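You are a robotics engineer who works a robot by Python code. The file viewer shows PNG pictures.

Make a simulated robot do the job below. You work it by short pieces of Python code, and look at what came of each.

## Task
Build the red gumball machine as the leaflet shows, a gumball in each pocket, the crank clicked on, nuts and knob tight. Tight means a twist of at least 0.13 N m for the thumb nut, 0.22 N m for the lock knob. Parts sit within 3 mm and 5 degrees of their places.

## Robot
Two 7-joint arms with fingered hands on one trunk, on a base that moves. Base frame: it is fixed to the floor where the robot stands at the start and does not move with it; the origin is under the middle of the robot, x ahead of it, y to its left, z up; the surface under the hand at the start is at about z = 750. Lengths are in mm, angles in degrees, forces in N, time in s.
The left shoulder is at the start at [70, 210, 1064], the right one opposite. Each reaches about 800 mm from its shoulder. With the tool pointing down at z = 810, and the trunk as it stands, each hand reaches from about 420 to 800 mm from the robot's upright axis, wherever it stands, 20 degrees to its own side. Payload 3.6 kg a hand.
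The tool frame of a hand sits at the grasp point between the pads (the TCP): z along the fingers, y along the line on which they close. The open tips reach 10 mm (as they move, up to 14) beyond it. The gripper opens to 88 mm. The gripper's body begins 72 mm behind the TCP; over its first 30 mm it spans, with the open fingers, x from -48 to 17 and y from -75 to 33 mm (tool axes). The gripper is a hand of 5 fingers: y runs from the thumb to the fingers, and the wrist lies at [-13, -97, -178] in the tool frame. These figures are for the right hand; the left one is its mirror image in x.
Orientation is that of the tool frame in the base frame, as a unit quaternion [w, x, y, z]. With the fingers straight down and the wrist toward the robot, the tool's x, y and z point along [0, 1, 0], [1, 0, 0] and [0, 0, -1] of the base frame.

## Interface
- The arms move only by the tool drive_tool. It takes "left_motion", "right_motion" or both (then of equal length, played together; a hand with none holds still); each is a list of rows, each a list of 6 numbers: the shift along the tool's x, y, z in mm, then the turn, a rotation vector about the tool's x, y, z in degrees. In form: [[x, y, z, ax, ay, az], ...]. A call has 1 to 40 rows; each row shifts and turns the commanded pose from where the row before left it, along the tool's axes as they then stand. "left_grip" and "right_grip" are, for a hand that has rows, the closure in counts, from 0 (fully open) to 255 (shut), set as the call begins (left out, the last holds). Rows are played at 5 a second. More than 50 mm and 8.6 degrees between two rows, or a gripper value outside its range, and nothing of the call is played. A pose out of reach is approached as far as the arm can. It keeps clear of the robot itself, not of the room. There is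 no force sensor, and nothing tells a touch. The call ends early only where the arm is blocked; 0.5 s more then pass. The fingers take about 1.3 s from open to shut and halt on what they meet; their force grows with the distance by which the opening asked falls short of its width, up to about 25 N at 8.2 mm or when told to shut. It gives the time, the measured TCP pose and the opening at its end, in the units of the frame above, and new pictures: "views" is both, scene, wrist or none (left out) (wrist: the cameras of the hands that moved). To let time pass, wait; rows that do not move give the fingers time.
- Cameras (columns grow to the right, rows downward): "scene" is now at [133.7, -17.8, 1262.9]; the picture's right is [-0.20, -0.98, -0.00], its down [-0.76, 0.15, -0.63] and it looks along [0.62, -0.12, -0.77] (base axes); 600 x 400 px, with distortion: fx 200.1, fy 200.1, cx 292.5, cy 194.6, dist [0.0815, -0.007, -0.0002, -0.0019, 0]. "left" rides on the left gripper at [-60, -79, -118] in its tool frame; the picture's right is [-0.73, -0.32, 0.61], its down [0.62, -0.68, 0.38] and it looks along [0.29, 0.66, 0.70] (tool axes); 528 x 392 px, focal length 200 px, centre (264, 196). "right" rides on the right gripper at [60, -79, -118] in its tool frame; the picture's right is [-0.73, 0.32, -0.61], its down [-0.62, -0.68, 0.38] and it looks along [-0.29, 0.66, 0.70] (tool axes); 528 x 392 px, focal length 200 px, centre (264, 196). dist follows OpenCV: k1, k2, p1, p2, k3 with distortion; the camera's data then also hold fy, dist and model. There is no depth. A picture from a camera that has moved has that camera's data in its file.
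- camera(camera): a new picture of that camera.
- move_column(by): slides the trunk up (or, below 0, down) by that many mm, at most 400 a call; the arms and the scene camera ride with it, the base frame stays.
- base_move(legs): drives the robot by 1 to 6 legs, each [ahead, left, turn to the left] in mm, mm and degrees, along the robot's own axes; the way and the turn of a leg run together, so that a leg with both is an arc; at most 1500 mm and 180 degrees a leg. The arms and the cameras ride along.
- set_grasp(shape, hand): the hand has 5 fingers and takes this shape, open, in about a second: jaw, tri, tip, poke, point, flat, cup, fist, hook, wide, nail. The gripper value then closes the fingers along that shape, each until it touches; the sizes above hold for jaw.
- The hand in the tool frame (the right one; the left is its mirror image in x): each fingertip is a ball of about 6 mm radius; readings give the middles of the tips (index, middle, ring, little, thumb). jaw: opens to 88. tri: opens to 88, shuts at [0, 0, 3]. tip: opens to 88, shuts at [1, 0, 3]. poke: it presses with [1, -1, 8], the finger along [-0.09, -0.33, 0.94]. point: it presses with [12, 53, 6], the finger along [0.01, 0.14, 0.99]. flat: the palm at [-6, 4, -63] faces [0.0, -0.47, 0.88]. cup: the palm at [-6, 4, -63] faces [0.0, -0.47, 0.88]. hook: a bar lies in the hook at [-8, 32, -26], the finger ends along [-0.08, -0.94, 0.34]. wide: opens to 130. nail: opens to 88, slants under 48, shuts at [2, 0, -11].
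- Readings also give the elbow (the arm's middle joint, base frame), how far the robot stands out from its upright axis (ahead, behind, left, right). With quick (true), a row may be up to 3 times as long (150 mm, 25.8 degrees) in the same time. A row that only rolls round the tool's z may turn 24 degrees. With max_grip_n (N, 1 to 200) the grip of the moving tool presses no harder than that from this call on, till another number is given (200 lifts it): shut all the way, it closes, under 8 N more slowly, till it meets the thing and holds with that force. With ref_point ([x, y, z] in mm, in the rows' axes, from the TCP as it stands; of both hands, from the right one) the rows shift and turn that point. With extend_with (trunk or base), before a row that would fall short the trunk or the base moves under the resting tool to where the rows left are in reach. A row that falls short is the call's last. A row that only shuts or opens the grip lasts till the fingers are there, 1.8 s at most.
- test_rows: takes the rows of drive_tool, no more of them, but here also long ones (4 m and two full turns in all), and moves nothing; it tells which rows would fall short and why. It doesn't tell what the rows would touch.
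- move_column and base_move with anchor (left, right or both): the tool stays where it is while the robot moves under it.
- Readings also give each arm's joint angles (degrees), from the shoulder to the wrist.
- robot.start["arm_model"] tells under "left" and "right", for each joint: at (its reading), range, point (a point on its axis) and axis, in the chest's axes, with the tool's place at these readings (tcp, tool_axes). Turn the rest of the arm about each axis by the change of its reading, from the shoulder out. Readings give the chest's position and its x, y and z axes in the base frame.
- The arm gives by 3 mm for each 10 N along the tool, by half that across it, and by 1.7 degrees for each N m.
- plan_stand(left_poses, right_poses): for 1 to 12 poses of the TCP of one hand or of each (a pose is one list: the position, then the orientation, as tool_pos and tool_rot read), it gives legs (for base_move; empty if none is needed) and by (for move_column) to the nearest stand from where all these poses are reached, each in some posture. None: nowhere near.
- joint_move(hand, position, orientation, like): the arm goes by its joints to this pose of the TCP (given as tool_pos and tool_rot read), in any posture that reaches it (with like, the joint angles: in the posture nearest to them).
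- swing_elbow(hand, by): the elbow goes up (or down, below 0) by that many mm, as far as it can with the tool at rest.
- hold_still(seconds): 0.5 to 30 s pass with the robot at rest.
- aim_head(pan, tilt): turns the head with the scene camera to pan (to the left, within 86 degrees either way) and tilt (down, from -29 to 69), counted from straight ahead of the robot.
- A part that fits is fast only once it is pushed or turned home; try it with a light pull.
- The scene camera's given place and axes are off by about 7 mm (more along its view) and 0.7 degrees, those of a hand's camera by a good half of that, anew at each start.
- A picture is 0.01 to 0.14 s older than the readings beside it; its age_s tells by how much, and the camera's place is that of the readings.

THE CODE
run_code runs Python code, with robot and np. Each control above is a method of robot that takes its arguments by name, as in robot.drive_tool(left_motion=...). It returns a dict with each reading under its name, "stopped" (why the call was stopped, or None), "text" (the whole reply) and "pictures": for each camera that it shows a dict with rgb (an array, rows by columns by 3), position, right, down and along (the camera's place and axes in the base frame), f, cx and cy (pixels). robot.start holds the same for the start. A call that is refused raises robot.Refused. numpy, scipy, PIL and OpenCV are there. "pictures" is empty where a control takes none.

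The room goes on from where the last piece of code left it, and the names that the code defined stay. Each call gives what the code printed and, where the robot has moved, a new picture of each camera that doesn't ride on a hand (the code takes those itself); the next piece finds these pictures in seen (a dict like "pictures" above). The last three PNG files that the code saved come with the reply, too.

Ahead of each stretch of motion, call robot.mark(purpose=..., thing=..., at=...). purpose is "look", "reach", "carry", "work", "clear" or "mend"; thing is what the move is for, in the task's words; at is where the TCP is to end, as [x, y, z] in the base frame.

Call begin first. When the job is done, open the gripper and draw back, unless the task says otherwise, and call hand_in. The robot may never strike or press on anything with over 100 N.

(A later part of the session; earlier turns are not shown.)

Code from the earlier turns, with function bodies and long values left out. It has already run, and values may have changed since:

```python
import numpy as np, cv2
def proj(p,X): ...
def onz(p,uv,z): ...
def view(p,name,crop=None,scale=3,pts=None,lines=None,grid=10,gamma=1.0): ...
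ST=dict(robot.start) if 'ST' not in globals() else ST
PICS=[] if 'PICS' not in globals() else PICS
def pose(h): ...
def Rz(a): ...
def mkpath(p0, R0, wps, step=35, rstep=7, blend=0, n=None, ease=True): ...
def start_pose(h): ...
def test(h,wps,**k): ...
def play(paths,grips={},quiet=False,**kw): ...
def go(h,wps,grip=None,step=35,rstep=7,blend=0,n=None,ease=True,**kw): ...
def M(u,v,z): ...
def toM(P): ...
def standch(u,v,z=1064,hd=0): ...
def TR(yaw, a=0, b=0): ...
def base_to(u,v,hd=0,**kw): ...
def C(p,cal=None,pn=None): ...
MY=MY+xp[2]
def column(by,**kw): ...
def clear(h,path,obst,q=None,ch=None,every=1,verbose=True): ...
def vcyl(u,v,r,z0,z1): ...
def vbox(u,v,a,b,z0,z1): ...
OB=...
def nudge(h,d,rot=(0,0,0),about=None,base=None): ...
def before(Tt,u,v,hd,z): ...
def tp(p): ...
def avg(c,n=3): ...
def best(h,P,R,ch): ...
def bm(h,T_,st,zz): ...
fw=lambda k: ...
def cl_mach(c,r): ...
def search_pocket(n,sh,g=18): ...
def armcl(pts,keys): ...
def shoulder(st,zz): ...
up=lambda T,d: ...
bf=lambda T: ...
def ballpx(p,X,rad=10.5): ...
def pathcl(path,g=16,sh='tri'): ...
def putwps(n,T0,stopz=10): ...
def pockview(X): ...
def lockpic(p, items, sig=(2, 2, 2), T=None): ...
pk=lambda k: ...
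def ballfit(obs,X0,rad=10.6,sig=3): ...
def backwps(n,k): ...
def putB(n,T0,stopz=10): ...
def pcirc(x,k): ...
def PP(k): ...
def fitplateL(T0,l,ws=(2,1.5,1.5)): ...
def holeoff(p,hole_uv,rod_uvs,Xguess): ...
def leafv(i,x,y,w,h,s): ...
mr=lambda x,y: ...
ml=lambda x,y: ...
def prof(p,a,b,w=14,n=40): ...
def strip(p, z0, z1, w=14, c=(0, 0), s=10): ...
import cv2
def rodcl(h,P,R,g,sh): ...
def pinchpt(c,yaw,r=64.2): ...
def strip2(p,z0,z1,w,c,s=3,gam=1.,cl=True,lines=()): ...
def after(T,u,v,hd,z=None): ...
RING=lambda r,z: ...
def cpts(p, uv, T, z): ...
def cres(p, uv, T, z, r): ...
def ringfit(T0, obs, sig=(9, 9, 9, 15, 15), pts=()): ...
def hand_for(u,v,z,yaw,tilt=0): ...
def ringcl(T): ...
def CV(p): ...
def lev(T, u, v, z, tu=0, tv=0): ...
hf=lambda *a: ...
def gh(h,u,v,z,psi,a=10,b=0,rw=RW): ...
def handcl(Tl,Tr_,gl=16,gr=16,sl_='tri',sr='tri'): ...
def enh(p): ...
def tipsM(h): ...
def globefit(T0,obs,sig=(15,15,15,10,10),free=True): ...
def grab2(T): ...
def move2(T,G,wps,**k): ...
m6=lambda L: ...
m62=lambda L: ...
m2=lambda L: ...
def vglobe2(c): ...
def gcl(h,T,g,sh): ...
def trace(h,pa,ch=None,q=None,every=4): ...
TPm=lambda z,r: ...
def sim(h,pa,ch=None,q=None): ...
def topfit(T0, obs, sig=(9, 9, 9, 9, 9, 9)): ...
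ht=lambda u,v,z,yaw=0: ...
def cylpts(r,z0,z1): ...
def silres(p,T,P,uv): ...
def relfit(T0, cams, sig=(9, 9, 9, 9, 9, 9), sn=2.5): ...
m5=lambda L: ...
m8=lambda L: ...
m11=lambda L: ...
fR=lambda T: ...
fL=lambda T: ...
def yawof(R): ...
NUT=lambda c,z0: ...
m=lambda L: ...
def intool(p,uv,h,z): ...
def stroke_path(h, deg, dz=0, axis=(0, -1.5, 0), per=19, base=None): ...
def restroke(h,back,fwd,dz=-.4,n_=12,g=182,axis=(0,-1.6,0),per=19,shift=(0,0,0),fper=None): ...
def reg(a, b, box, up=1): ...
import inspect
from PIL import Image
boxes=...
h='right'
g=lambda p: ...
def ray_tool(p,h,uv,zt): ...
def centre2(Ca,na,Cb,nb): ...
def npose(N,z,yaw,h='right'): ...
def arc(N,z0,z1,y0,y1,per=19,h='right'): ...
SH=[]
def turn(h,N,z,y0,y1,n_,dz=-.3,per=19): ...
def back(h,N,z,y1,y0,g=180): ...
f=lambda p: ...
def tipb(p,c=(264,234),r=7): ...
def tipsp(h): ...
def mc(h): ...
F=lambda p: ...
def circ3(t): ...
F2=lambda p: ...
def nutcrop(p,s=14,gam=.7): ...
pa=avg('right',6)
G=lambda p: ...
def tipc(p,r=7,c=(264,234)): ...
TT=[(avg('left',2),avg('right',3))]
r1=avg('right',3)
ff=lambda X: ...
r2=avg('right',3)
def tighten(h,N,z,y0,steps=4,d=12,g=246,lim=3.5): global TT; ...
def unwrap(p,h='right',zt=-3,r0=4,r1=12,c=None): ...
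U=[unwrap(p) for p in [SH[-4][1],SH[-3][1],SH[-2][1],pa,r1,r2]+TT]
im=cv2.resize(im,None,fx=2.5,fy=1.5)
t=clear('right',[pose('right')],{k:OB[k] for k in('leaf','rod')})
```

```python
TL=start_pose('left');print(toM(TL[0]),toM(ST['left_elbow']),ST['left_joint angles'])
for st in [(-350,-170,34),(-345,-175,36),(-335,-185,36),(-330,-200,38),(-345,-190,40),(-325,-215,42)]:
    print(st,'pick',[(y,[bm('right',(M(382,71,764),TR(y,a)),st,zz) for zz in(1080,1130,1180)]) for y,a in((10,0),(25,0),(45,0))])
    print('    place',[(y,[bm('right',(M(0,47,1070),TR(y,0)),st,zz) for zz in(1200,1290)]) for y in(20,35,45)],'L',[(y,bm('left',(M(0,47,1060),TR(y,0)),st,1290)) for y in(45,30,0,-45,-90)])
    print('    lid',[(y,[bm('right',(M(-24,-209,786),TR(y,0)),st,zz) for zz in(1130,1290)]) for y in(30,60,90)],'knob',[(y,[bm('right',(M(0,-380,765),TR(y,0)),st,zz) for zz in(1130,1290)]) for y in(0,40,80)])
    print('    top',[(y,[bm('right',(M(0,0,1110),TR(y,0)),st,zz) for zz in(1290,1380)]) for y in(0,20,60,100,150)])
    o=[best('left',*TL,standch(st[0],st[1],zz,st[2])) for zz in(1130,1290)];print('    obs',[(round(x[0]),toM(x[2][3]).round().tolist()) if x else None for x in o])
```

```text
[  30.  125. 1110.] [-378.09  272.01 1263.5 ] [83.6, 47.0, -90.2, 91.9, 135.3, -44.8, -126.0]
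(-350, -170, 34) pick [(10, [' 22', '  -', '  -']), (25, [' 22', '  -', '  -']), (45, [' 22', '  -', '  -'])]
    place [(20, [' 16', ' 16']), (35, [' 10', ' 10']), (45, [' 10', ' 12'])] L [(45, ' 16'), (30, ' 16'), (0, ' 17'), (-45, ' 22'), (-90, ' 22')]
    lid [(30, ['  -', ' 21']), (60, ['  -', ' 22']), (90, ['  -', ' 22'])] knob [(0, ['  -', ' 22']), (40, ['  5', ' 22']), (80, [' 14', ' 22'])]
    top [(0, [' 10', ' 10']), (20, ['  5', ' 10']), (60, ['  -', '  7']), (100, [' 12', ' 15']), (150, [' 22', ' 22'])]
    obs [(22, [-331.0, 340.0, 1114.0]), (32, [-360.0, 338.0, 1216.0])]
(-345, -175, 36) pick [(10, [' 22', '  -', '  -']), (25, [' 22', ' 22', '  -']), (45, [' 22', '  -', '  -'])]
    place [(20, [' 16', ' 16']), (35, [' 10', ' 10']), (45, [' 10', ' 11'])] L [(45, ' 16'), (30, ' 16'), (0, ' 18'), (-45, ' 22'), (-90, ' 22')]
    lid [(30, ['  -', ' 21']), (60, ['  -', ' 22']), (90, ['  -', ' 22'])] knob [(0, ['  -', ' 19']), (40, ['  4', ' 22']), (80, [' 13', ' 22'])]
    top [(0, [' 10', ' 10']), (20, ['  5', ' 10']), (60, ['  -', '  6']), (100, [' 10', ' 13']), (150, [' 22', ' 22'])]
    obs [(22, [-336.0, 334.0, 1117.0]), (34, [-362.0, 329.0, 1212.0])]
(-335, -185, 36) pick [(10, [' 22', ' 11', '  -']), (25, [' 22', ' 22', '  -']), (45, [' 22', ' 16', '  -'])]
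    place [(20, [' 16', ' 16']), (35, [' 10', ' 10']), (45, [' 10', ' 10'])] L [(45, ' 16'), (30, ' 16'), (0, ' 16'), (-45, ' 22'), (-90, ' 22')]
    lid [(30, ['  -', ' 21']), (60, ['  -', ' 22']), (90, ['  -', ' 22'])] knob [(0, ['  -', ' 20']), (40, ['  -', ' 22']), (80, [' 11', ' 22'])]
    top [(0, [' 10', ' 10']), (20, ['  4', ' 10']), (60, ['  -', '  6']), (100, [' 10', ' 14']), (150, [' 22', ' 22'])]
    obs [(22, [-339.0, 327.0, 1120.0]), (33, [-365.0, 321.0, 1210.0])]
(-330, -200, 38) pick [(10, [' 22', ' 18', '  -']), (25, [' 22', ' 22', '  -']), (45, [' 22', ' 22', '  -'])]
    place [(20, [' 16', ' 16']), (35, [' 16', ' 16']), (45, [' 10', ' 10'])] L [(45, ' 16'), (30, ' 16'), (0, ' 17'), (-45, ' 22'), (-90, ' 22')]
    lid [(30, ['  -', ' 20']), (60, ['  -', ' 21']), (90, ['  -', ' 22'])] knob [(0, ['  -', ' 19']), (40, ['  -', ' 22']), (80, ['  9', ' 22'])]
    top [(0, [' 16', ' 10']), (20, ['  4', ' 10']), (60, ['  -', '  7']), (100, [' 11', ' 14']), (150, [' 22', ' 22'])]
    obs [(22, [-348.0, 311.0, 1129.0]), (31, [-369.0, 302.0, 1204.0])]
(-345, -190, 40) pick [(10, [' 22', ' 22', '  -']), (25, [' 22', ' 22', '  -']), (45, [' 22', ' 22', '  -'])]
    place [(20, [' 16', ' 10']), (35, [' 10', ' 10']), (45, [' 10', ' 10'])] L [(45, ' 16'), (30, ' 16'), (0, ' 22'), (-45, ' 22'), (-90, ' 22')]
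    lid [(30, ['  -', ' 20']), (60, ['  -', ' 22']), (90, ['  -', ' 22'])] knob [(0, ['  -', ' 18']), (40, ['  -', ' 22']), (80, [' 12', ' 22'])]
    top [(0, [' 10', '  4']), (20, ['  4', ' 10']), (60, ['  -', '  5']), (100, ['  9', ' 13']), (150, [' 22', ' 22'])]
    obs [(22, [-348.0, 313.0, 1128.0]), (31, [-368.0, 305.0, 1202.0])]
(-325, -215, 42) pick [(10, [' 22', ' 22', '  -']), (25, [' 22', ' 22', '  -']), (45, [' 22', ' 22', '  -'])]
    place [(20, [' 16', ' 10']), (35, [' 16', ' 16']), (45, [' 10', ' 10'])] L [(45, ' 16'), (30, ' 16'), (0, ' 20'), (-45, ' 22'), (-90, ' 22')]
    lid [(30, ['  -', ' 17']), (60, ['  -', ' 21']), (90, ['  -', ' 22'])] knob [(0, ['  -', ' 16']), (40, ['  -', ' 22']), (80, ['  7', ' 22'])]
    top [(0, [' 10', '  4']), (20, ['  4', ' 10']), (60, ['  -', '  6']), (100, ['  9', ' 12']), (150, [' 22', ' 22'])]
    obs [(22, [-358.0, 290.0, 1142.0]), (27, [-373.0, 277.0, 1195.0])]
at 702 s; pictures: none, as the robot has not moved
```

```python
OB['globe']=vcyl(0,-2,84,900,1030);OB['top']=vcyl(0,-2,74,1030,1050);OB['nutR']=vcyl(0,-51,9,1049,1066)
ALL={k:OB[k] for k in('leaf','rod','globe','top','rodL','nutR','hop','lid','table','stub','tab2','wall','crank')}
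st=(-330,-200,38);ZT=1120
Tafter=(M(260,-130,925),TR(50));Tb4=before(Tafter,*st,ZT);print(toM(Tb4[0]),yawof(Tb4[1]))
b_=start_pose(h)
w=[nudge(h,(0,0,26))+(13,),(M(35,-125,1100),TR(66)),Tb4]
pa1=mkpath(*b_,w,step=35,blend=12);print(len(pa1),sim(h,pa1)[:3]);q=clear(h,pa1[2:],ALL)
print([rodcl(h,P,R,20,'tri')['rod'][0] for P,R in pa1[:8]])
ch=standch(st[0],st[1],ZT,st[2])
q=clear(h,[Tafter],ALL,q=q,ch=ch)
for yw in (35,45,55):
    w2=[(M(375,-50,860),TR(yw)),(M(382,71,810),TR(yw)),(M(382,71,764),TR(yw))]
    pa2=mkpath(*Tafter,w2,step=35,blend=25);print(yw,sim(h,pa2,ch,q)[:3]);q2=clear(h,pa2,ALL,q=q,ch=ch)
```

```text
[ 181.3 -226.7 1093.8] 44.44899796022438
12 (11, np.float64(0.3), 6)
right rows 10 ikerr 0.1 {'leaf': (220, 6, 'hand0'), 'rod': (8, 0, 'hand0'), 'globe': (43, 0, 'hand3'), 'top': (24, 0, 'hand0'), 'rodL': (62, 0, 'hand0'), 'nutR': (16, 1, 'hand0'), 'hop': (172, 0, 'hand0'), 'lid': (283, 0, 'hand3'), 'table': (321, 0, 'hand3'), 'stub': (387, 9, 'fore'), 'tab2': (421, 9, 'hand3'), 'wall': (559, 0, 'hand0'), 'crank': (209, 0, 'hand0')} q [ 118   74 -126  117   71  -48   38]
[8.0, 8.0, 13.4, 38.2, 70.9, 102.4, 132.5, 164.2]
right rows 1 ikerr 0.2 {'leaf': (114, 0, 'hand6'), 'rod': (199, 0, 'hand12'), 'globe': (119, 0, 'hand12'), 'top': (128, 0, 'hand12'), 'rodL': (237, 0, 'hand12'), 'nutR': (163, 0, 'hand12'), 'hop': (173, 0, 'hand12'), 'lid': (229, 0, 'hand3'), 'table': (163, 0, 'hand3'), 'stub': (256, 0, 'upper'), 'tab2': (299, 0, 'fore'), 'wall': (638, 0, 'hand0'), 'crank': (291, 0, 'hand12')} q [ 118   73 -126  115   72  -47   37]
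35 (21, np.float64(0.3), 12)
right rows 11 ikerr 0.3 {'leaf': (-11, 8, 'fore'), 'rod': (149, 10, 'fore'), 'globe': (68, 10, 'fore'), 'top': (77, 10, 'fore'), 'rodL': (188, 10, 'fore'), 'nutR': (105, 10, 'upper'), 'hop': (109, 10, 'fore'), 'lid': (198, 10, 'fore'), 'table': (2, 10, 'hand3'), 'stub': (260, 0, 'upper'), 'tab2': (304, 0, 'fore'), 'wall': (443, 10, 'hand0'), 'crank': (232, 10, 'fore')} q [  79   16 -116   32   90  -32   30]
45 (21, np.float64(0.3), 12)
right rows 11 ikerr 0.3 {'leaf': (2, 8, 'fore'), 'rod': (151, 10, 'fore'), 'globe': (70, 10, 'fore'), 'top': (80, 10, 'fore'), 'rodL': (192, 10, 'fore'), 'nutR': (106, 10, 'upper'), 'hop': (109, 10, 'fore'), 'lid': (192, 10, 'fore'), 'table': (2, 10, 'hand3'), 'stub': (260, 0, 'upper'), 'tab2': (303, 0, 'fore'), 'wall': (439, 10, 'hand0'), 'crank': (230, 10, 'fore')} q [  77   17 -111   28  103  -31    6]
55 (11, np.float64(0.3), 13)
right rows 11 ikerr 0.3 {'leaf': (15, 8, 'fore'), 'rod': (124, 10, 'fore'), 'globe': (42, 10, 'fore'), 'top': (52, 10, 'fore'), 'rodL': (170, 10, 'fore'), 'nutR': (79, 10, 'fore'), 'hop': (89, 10, 'fore'), 'lid': (174, 10, 'fore'), 'table': (2, 10, 'hand3'), 'stub': (260, 0, 'upper'), 'tab2': (303, 0, 'fore'), 'wall': (435, 9, 'hand0'), 'crank': (199, 10, 'fore')} q [  74   11 -103   13  118  -36  -26]
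at 702 s; pictures: none, as the robot has not moved
```

```python
for st,ZT in (((-330,-200,38),1120),((-325,-205,41),1120),((-325,-205,41),1090)):
  ch=standch(st[0],st[1],ZT,st[2]);q=clear(h,[Tafter],{'leaf':OB['leaf']},q=sim(h,pa1)[3][-1],ch=ch,verbose=False)
  for yw in (48,55,62):
    w2=[(M(365,-50,830),TR(yw)),(M(382,50,795),TR(yw)),(M(382,71,785),TR(yw)),(M(382,71,762),TR(yw))]
    pa2=mkpath(*Tafter,w2,step=35,blend=15);print(st,ZT,yw,sim(h,pa2,ch,q)[:3]);q2=clear(h,pa2,{k:OB[k] for k in('leaf','globe','top','stub')},q=q,ch=ch)
```

```text
(-330, -200, 38) 1120 48 (20, np.float64(0.3), 14)
right rows 11 ikerr 0.3 {'leaf': (11, 9, 'fore'), 'globe': (66, 10, 'fore'), 'top': (76, 10, 'fore'), 'stub': (259, 0, 'upper')} q [  76   16 -109   25  107  -32   -3]
(-330, -200, 38) 1120 55 (9, np.float64(0.7), 16)
right rows 11 ikerr 0.7 {'leaf': (16, 10, 'fore'), 'globe': (38, 10, 'fore'), 'top': (48, 10, 'fore'), 'stub': (259, 0, 'upper')} q [  73   11 -101   11  118  -37  -27]
(-330, -200, 38) 1120 62 (9, np.float64(5.7), 20)
right rows 11 ikerr 5.7 {'leaf': (21, 9, 'fore'), 'globe': (42, 10, 'fore'), 'top': (52, 10, 'fore'), 'stub': (259, 0, 'upper')} q [  73   12 -100   11  123  -38  -39]
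(-325, -205, 41) 1120 48 (19, np.float64(0.3), 12)
right rows 11 ikerr 0.3 {'leaf': (14, 9, 'fore'), 'globe': (93, 10, 'fore'), 'top': (102, 10, 'fore'), 'stub': (255, 0, 'upper')} q [  79   24 -115   37  102  -28    9]
(-325, -205, 41) 1120 55 (19, np.float64(0.3), 12)
right rows 11 ikerr 0.3 {'leaf': (23, 9, 'fore'), 'globe': (91, 10, 'fore'), 'top': (101, 10, 'fore'), 'stub': (255, 0, 'upper')} q [  77   23 -110   33  112  -30  -10]
(-325, -205, 41) 1120 62 (19, np.float64(0.3), 13)
right rows 11 ikerr 0.3 {'leaf': (30, 9, 'fore'), 'globe': (80, 10, 'fore'), 'top': (89, 10, 'fore'), 'stub': (254, 0, 'upper')} q [  75   21 -105   25  121  -35  -29]
(-325, -205, 41) 1090 48 (20, np.float64(0.2), 11)
right rows 11 ikerr 0.2 {'leaf': (15, 9, 'fore'), 'globe': (105, 10, 'fore'), 'top': (115, 10, 'upper'), 'stub': (231, 0, 'upper')} q [  84   26 -117   44   99  -30   14]
(-325, -205, 41) 1090 55 (21, np.float64(0.3), 11)
right rows 11 ikerr 0.3 {'leaf': (25, 9, 'fore'), 'globe': (105, 10, 'fore'), 'top': (114, 10, 'upper'), 'stub': (231, 0, 'upper')} q [  82   26 -113   40  109  -31   -4]
(-325, -205, 41) 1090 62 (21, np.float64(0.3), 12)
right rows 11 ikerr 0.3 {'leaf': (33, 9, 'fore'), 'globe': (100, 10, 'upper'), 'top': (109, 10, 'upper'), 'stub': (231, 0, 'upper')} q [  80   25 -109   35  118  -34  -21]
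at 702 s; pictures: none, as the robot has not moved
```

```python
st=(-325,-205,41);ZT=1105
Tafter=(M(270,-125,905),TR(56));Tb4=before(Tafter,*st,ZT);print(toM(Tb4[0]),yawof(Tb4[1]))
b_=start_pose(h)
w=[nudge(h,(0,-2,26))+(13,),(M(35,-125,1100),TR(66)),Tb4]
pa1=[b_]*2+mkpath(*b_,w,step=35,blend=12);print(len(pa1),sim(h,pa1)[:3]);q=clear(h,pa1[4:],{k:ALL[k] for k in('rod','top','globe','nutR','leaf')})
robot.mark(purpose='clear',thing='thumb nut',at=Tb4[0].tolist())
r=play({h:pa1},{h:172})
l3=avg('left',4)
print({k:reg(PICS[287],l3,bx).tolist() for k,bx in boxes.items()})
G2=lambda p:np.rot90(cv2.resize((255*(p['rgb'][92:158,236:306]/255.)**.55).astype(np.uint8),None,fx=13,fy=13,interpolation=cv2.INTER_CUBIC),-1)
Image.fromarray(np.hstack([G2(PICS[287]),G2(l3)])).save('s1.png')
```

```text
[ 187.58 -248.66 1088.8 ] 47.44899796022439
14 (11, np.float64(0.2), 6)
right rows 10 ikerr 0.2 {'rod': (12, 0, 'hand0'), 'top': (25, 0, 'hand0'), 'globe': (45, 0, 'hand3'), 'nutR': (16, 0, 'hand0'), 'leaf': (224, 5, 'hand1')} q [ 119   78 -127  115   75  -46   28]
right pos [ 524.3 -291.2 1093.5] gap 28.4 q [113.5, 80.6, -119.2, 116.9, 74.0, -48.6, 28.0] elb [270.3, -588.0, 1308.8] chestz 1290.9 t 706.7
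   meas-cmd [-3.31 -2.67  4.7 ] rot [ 0.36 -0.05 -0.55]
{'bg': [-0.01, -0.05], 'strip': [-0.02, -0.06], 'leaflet': [0.02, -0.0], 'base': [-2.98, -0.6], 'bodytop': [-3.85, -0.43], 'coin': [-1.19, 0.5], 'hub': [-0.77, -1.27], 'Lrod': [-0.09, 0.27], 'rodtop': [-10.03, -4.0], 'lid': [0.04, -0.09]}
at 707 s; pictures: scene, s1.png
```

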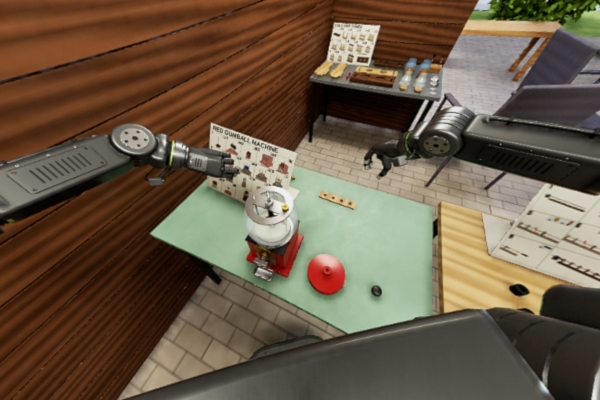

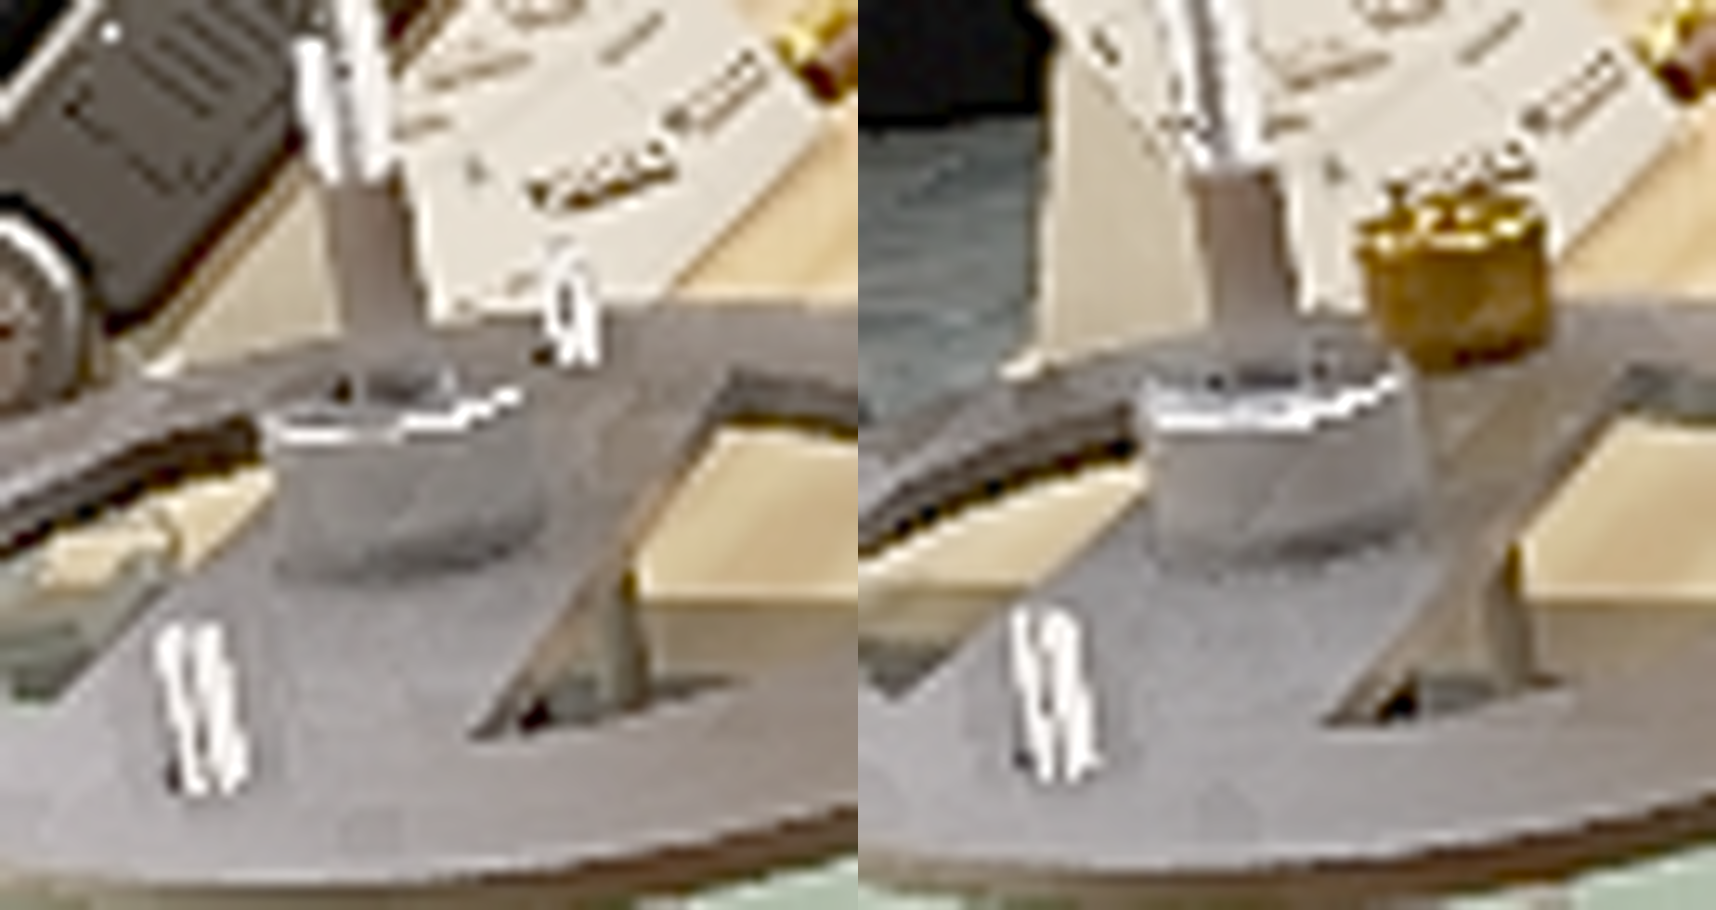

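```python
robot.mark(purpose='reach',thing='thumb nut',at=Tafter[0].tolist())
r=base_to(*st,anchor='left');print(r['text'][:600])
print(toM(pose('left')[0]),toM(ST['left_elbow']),toM(pose('right')[0]),toM(ST['right_elbow']),ST['chest position'])
```

```text
base at [-317.15 -202.      0.  ] 41.04899796022438 None [544.0, 267.0, 483.0, 578.0]
t: 709.4
left_tool_pos: [441.8, 108.5, 1111.3]
left_tool_rot: [0.064, 0.895, -0.139, 0.42]
left_finger_gap: 15.9
left_shape: tri
left_fingertips: [[-7.8, 14.6, 3.6], [6.6, 15.3, 3.2], [20.6, -6.0, -45.9], [30.3, -6.8, -52.3], [-1.6, -14.6, 2.8]]
left_joint angles: [84.9, 47.8, -93.8, 107.9, 130.7, -38.7, -120.4]
left_elbow: [80.3, 356.0, 1269.1]
right_tool_pos: [626.9, -187.2, 1093.6]
right_tool_rot: [0.0, 0.383, 0.924, 0.001]
right_finger_gap: 28.4
right_shape: tri
right_fingertips: [[6.8, 20.2, 2.7], [-6.8, 20.0, 2.7], [-21.8, -5.9, -46.5], [-30.7, -7.1, -52.6], [-0.2, -21.0, 2.5]]
right_joi
[  29.87  125.67 1111.3 ] [-371.14  302.11 1269.1 ] [ 266.43 -130.73 1093.6 ] [ 122.24 -492.2  1311.3 ] [39.5, -151.6, 1290.7]
at 709 s; pictures: scene
```

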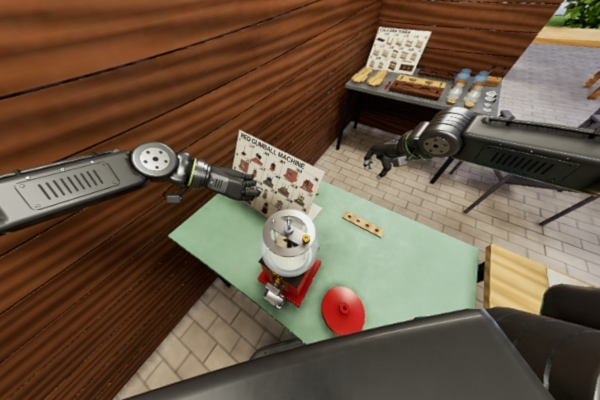

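```python
ps=avg('scene',3);pr=avg('right',3)
print(proj(CV(ps),np.array([M(382,71,760)])),proj(CV(pr),np.array([M(382,71,760)])))
view(ps,'s1.png',crop=(270,140,370,240),scale=10)
view(pr,'s2.png',scale=3)
```

```text
[[316.86 191.96]] [[211.2  192.42]]
at 709 s; pictures: s1.png, s2.png
```

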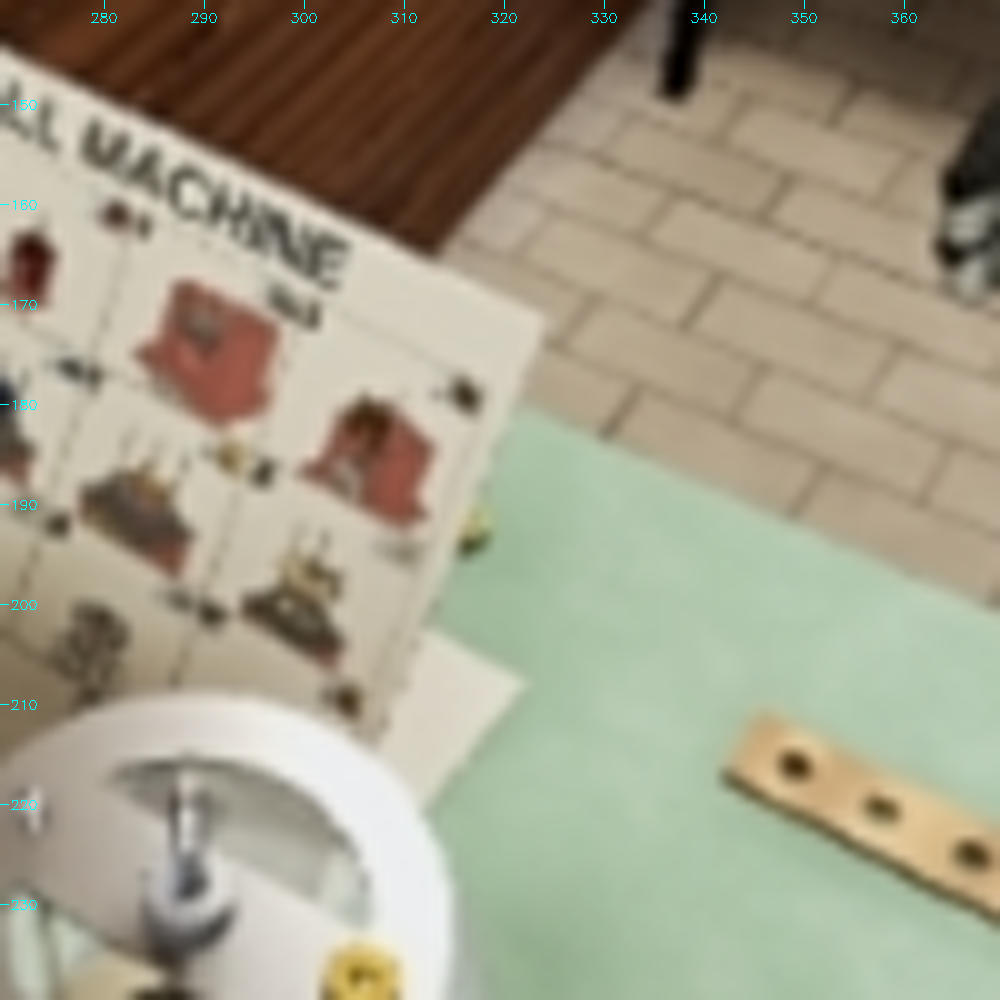

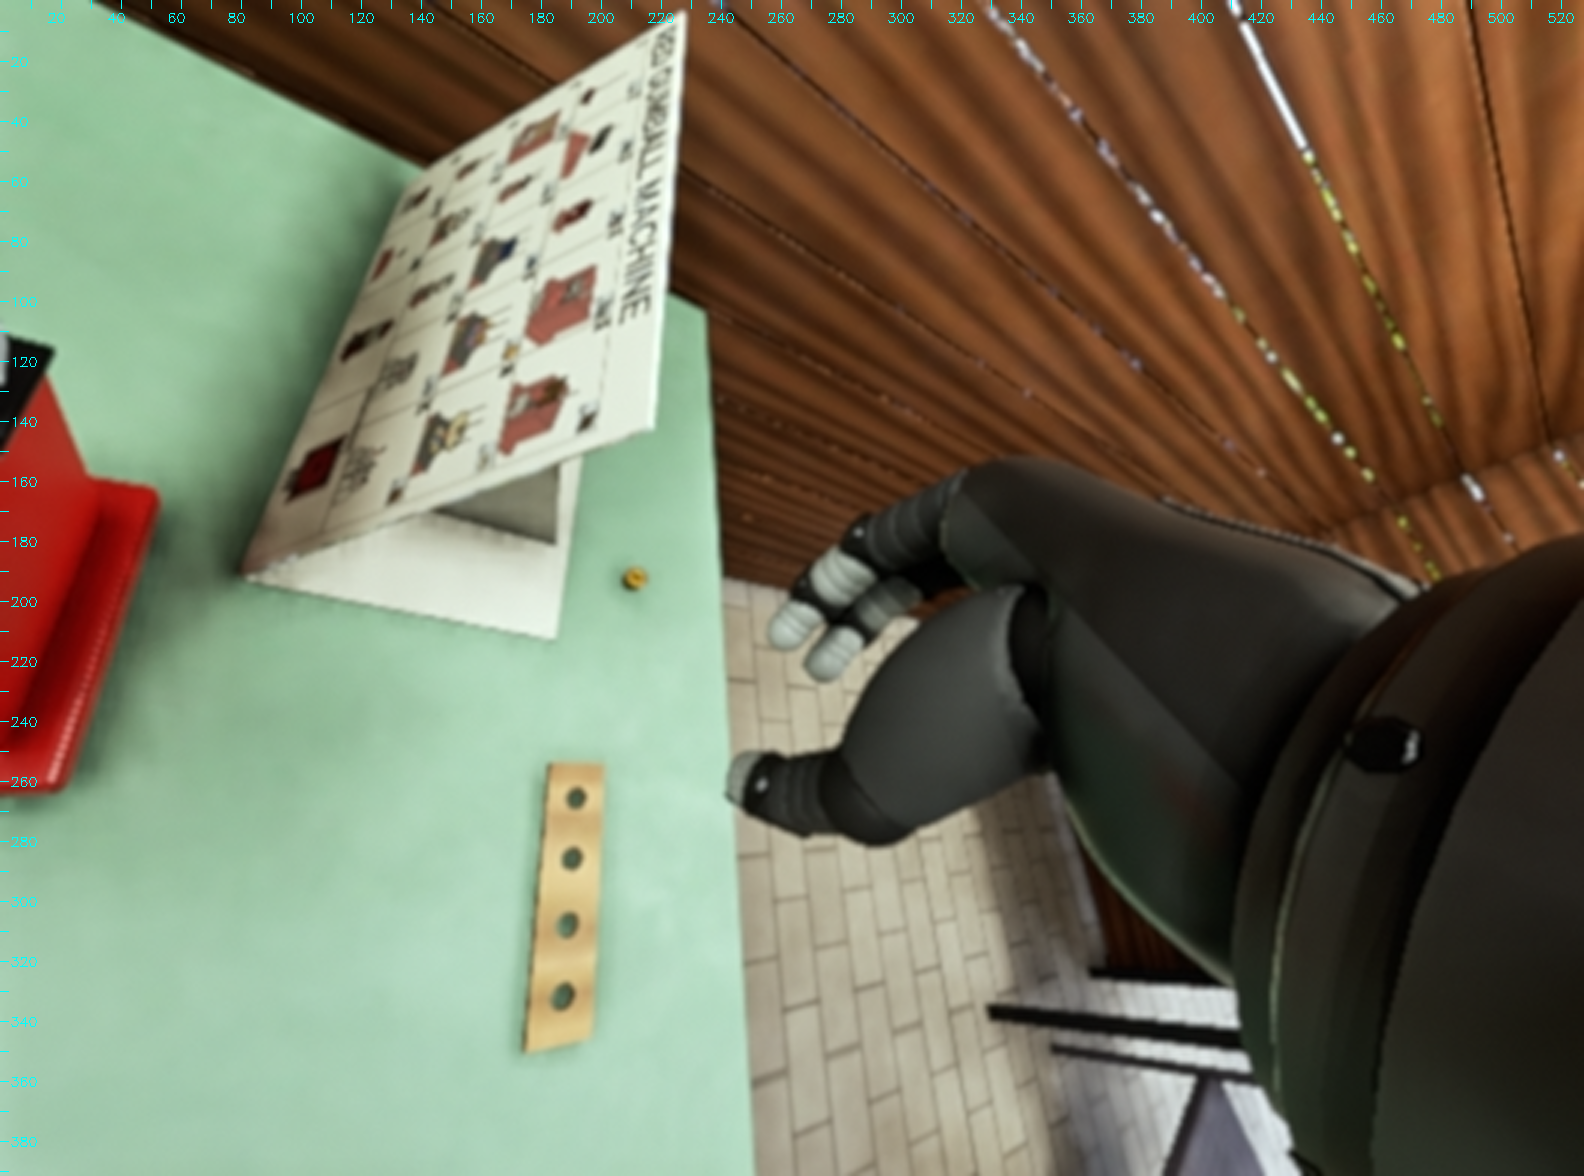

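```python
for nm,uv,zz in (('gus0',(146,170),755),('gus1',(185,181),755),('foot',(185,212),754),('nut',(211.7,192.5),764)): print(nm,toM(onz(CV(pr),uv,zz)))
OB['gus']=vbox(240,135,75,25,750,1000)
r=column(ZT-ST['chest position'][2],anchor='left')
print(toM(pose('left')[0]),toM(ST['left_elbow']),toM(pose('right')[0]),toM(ST['right_elbow']),yawof(pose('right')[1]))
pr=avg('right',3);print(proj(CV(pr),np.array([M(382,71,764)])));view(pr,'s2.png',scale=3)
```

```text
gus0 [229.29 106.3  755.  ]
gus1 [315.82  94.9  755.  ]
foot [316.41  12.46 754.  ]
nut [381.54  68.89 764.  ]
chest [39.7, -151.1, 1108.0] None
[  30.13  127.04 1111.  ] [-367.93  297.52 1170.7 ] [ 267.26 -130.27  908.6 ] [ 119.71 -489.01 1124.4 ] 55.620813177908715
[[250.54 154.06]]
at 713 s; pictures: scene, s2.png
```

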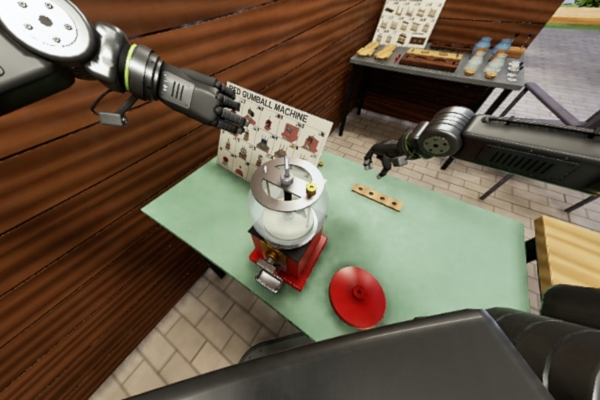

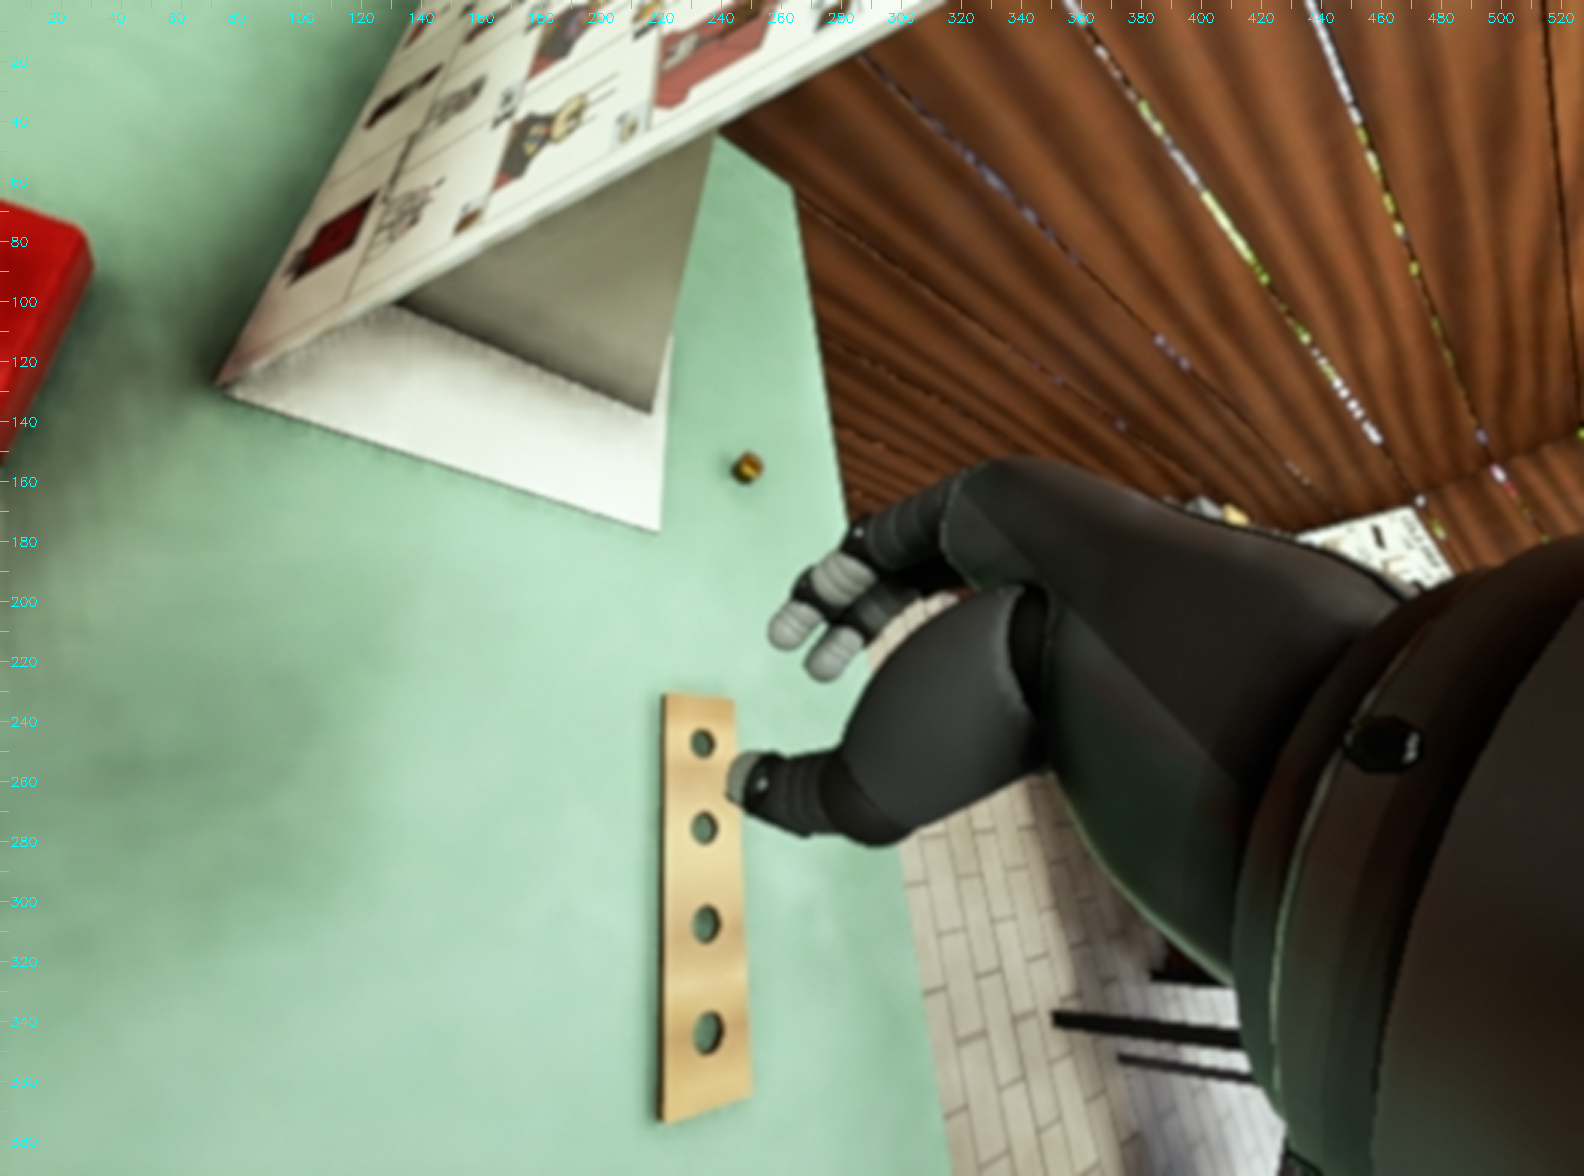

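```python
print(toM(onz(CV(pr),(249,155.5),759)))
OB['gus']=vbox(240,115,77,21,750,1000)
yw=58;b_=start_pose(h)
w2=[(M(362,-50,830),TR(yw)),(M(380,50,795),TR(yw)),(M(380,68,786),TR(yw))]
pa2=mkpath(*b_,w2,step=35,blend=15);print(sim(h,pa2)[:3]);q2=clear(h,pa2,{k:OB[k] for k in('leaf','gus','globe','top','stub')})
print(test(h,w2+[(M(380,68,758),TR(yw))]))
```

```text
[381.56  70.66 759.  ]
(25, np.float64(0.3), 9)
right rows 10 ikerr 0.3 {'leaf': (26, 9, 'fore'), 'gus': (52, 9, 'hand12'), 'globe': (124, 9, 'fore'), 'top': (131, 9, 'upper'), 'stub': (240, 0, 'upper')} q [  83   30 -111   46  105  -31   -3]
every row is in reach
right fingertips at the last pose, as now bent (base frame): [[783.0, 6.0, 755.0], [793.0, -3.0, 755.0], [786.0, -32.0, 805.0], [792.0, -39.0, 810.0], [760.0, -29.0, 755.0]]
at 713 s; pictures: scene
```

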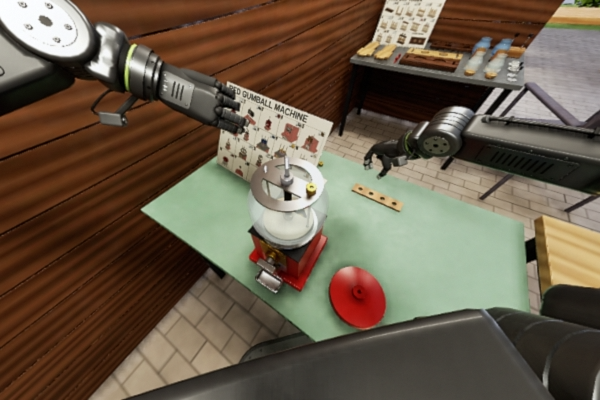

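```python
robot.mark(purpose='reach',thing='thumb nut',at=M(381,70,762).tolist())
r=play({h:pa2},{h:165});pr=avg('right',4)
print(toM(pose(h)[0]),mc(h))
uv=proj(CV(pr),np.array([M(381.5,70,766)]))[0];print(uv)
view(pr,'s1.png',crop=(int(uv[0])-40,int(uv[1])-40,int(uv[0])+40,int(uv[1])+40),scale=12,gamma=.7)
print([ (i,toM(tp(PICS[i])[0]).round(1)) for i in (286,288,289,290)])
Image.fromarray(np.hstack([cv2.resize((255*(PICS[i]['rgb'][205:275,220:290]/255.)**.7).astype(np.uint8),None,fx=7,fy=7,interpolation=cv2.INTER_CUBIC) for i in (286,288,289,290)])).save('s2.png')
```

```text
right pos [772.8 -12.1 787.2] gap 30.6 q [84.3, 31.3, -111.0, 49.9, 101.5, -31.6, 0.8] elb [505.8, -278.7, 1067.4] chestz 1104.4 t 715.2
   meas-cmd [-2.44  0.78  1.2 ] rot [-0.11  0.04 -0.17]
[378.43  68.94 787.64] [-1.6  0.9  1.6]
[250.37 239.01]
[(286, array([ 273. , -233.9,  787.6])), (288, array([ 272.7, -233.6,  763.5])), (289, array([ 272. , -233.1,  761.8])), (290, array([ 274.1, -232.9,  786.3]))]
at 715 s; pictures: scene, s1.png, s2.png
```

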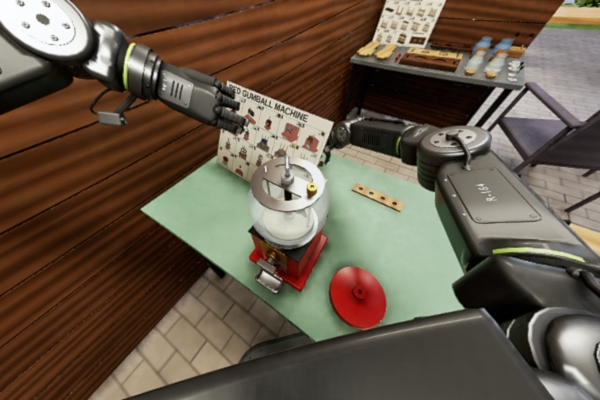

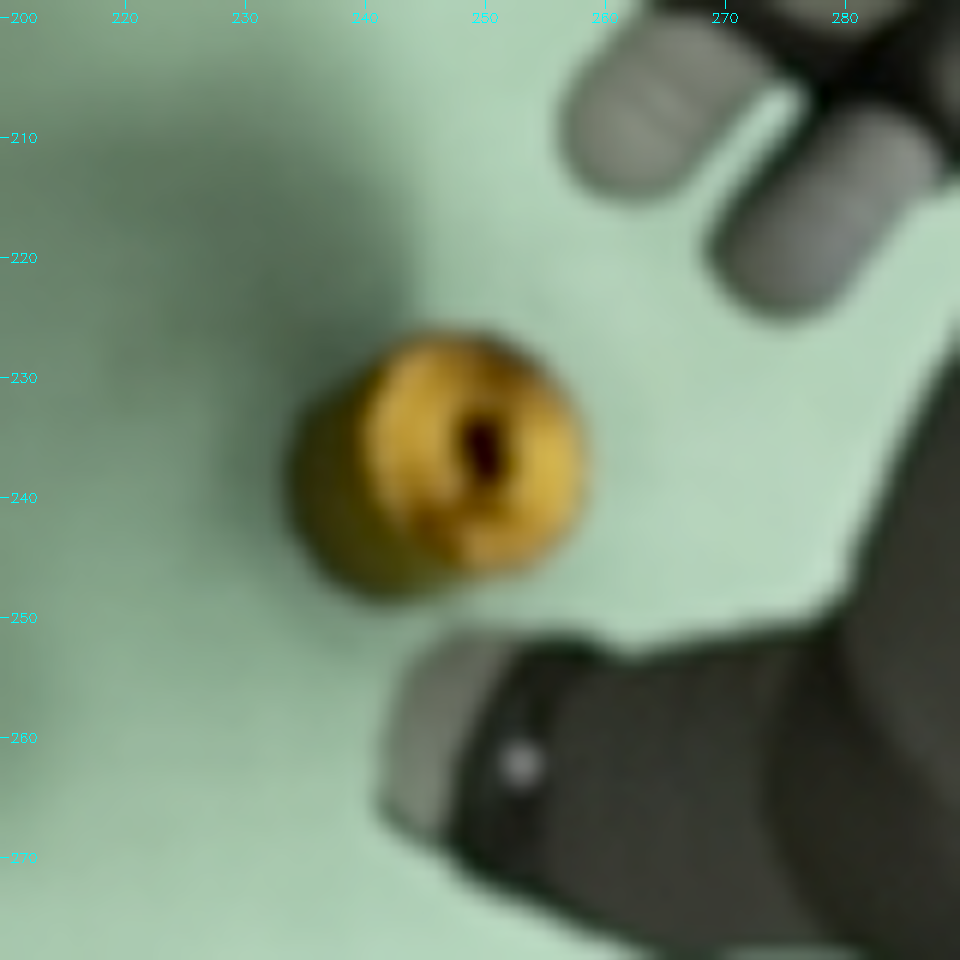

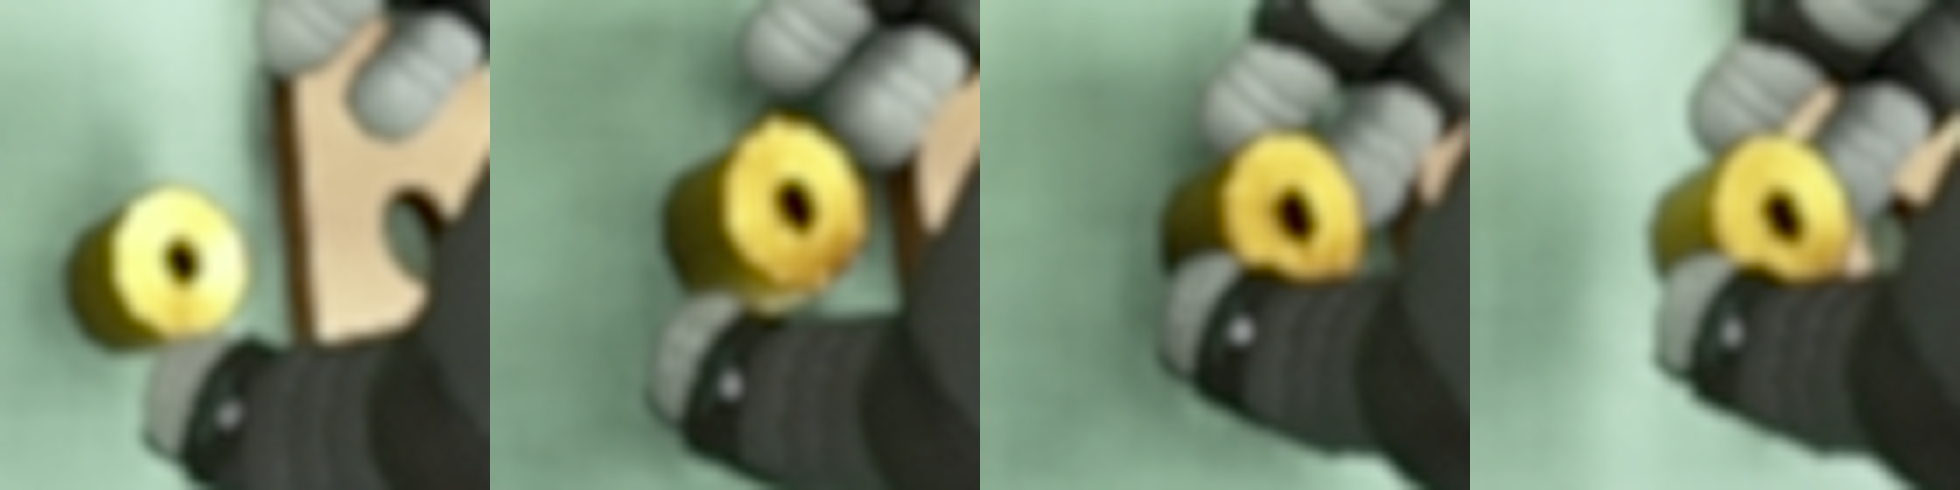

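```python
ni=intool(pr,(249.0,236.3),'right',21.6);print(ni, intool(PICS[286],(220+180/7-.5,205+262/7-.5),'right',21.6),intool(PICS[288],(220+(795-490)/7-.5,205+203/7-.5),'right',-2.5),intool(PICS[290],(220+(1782-1470)/7-.5,205+215/7-.5),'right',-3))
b_=start_pose(h);d=b_[1]@np.array([ni[0]-1.2,ni[1]+1.7,0]);print(Rz(-MY)@d)
P1=b_[0]+d
w=[(P1+[0,0,-9],b_[1],9),(P1+[0,0,-25],b_[1],8)]
robot.mark(purpose='reach',thing='thumb nut',at=w[-1][0].tolist())
r=go(h,w);pr=avg('right',4);print(toM(pose(h)[0]),mc(h))
view(pr,'s1.png',crop=(224,194,304,274),scale=12,gamma=.7)
```

```text
[ 0.15  3.83 21.6 ] [ 1.12 -2.5  21.6 ] [ 1.19 -1.75 -2.5 ] [ 0.16 -2.74 -3.  ]
[3.82 4.14 0.  ]
right pos [778.9  -9.6 761.4] gap 30.6 q [79.4, 27.7, -107.3, 41.9, 104.1, -31.1, -5.6] elb [505.2, -256.5, 1045.1] chestz 1104.4 t 716.5
   meas-cmd [-0.86 -0.08  0.4 ] rot [-0.15 -0.07 -0.17]
[382.85  73.29 761.03] [-1.   1.2  0. ]
at 717 s; pictures: scene, s1.png
```

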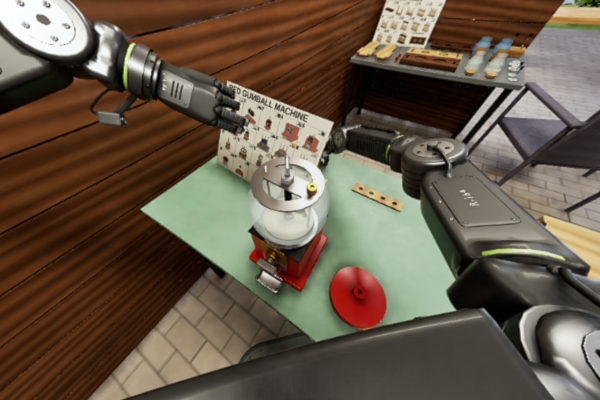

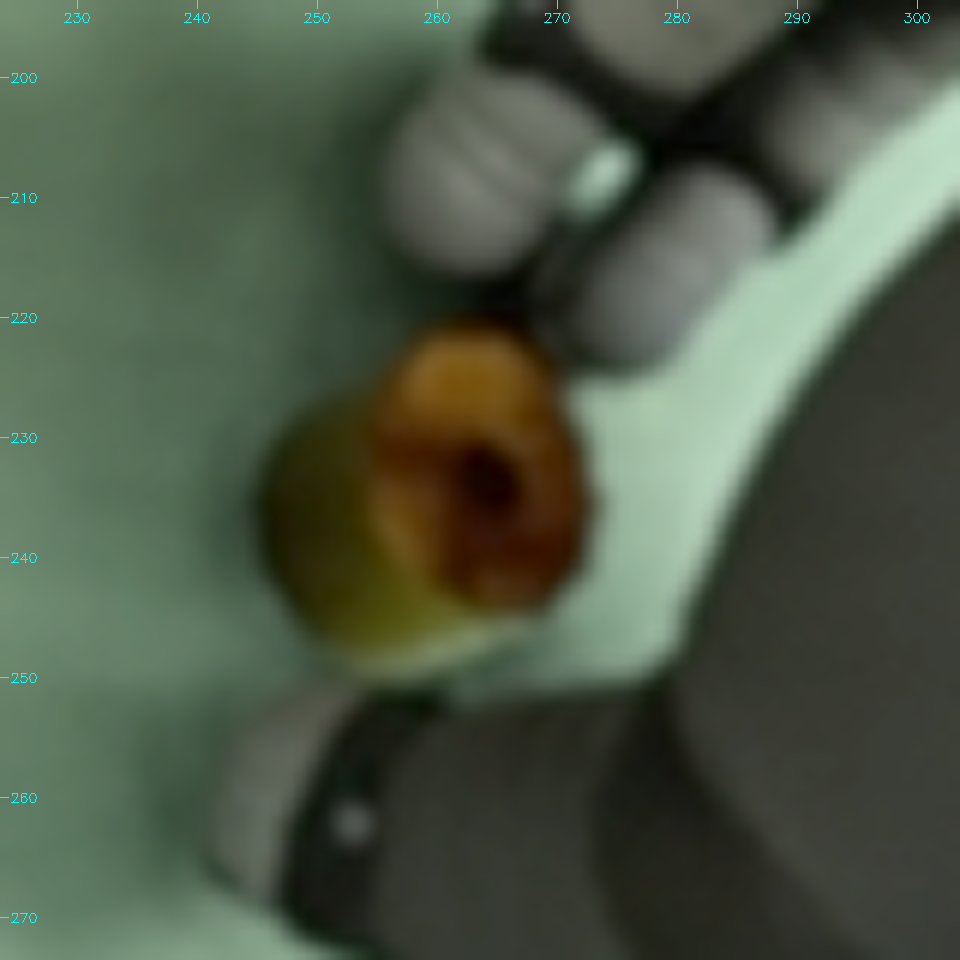

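```python
robot.mark(purpose='reach',thing='thumb nut',at=nudge(h,(0,0,1.2))[0].tolist())
r=play({h:[nudge(h,(0,0,1.2))]*4},{h:255},max_grip_n=8);print(tipsp(h),circ3(tipsp(h)))
p0=avg('right',3)
robot.mark(purpose='carry',thing='thumb nut',at=nudge(h,(0,0,24))[0].tolist())
r=go(h,[nudge(h,(0,0,24))+(8,)]);print(tipsp(h),circ3(tipsp(h)));p1=avg('right',3)
Image.fromarray(np.hstack([cv2.resize((255*(p['rgb'][205:275,225:295]/255.)**.6).astype(np.uint8),None,fx=9,fy=9,interpolation=cv2.INTER_CUBIC) for p in (p0,p1,PICS[290])])).save('s1.png')
```

```text
right pos [780.3  -9.3 762.4] gap 11.8 q [79.5, 27.7, -107.1, 41.7, 104.1, -31.3, -5.9] elb [502.5, -260.3, 1044.5] chestz 1104.4 t 718.6
   meas-cmd [0.54 0.22 0.2 ] rot [-0.15 -0.07 -0.17]
[[7.5, 13.8, 3.6], [-7.6, 11.2, 3.6], [0.0, -12.2, 1.7]] (array([1.9, 1.3]), 13.7)
right pos [779.1  -8.5 786.7] gap 12.5 q [83.3, 29.4, -110.4, 46.0, 104.2, -31.8, -2.6] elb [507.6, -268.7, 1067.0] chestz 1107.4 t 720.1
   meas-cmd [-0.66  1.02  0.5 ] rot [-0.15 -0.07 -0.17]
[[7.5, 13.2, 3.4], [-7.6, 11.2, 3.6], [-1.1, -12.4, 2.6]] (array([1.4, 1. ]), 13.6)
at 720 s; pictures: scene, s1.png
```

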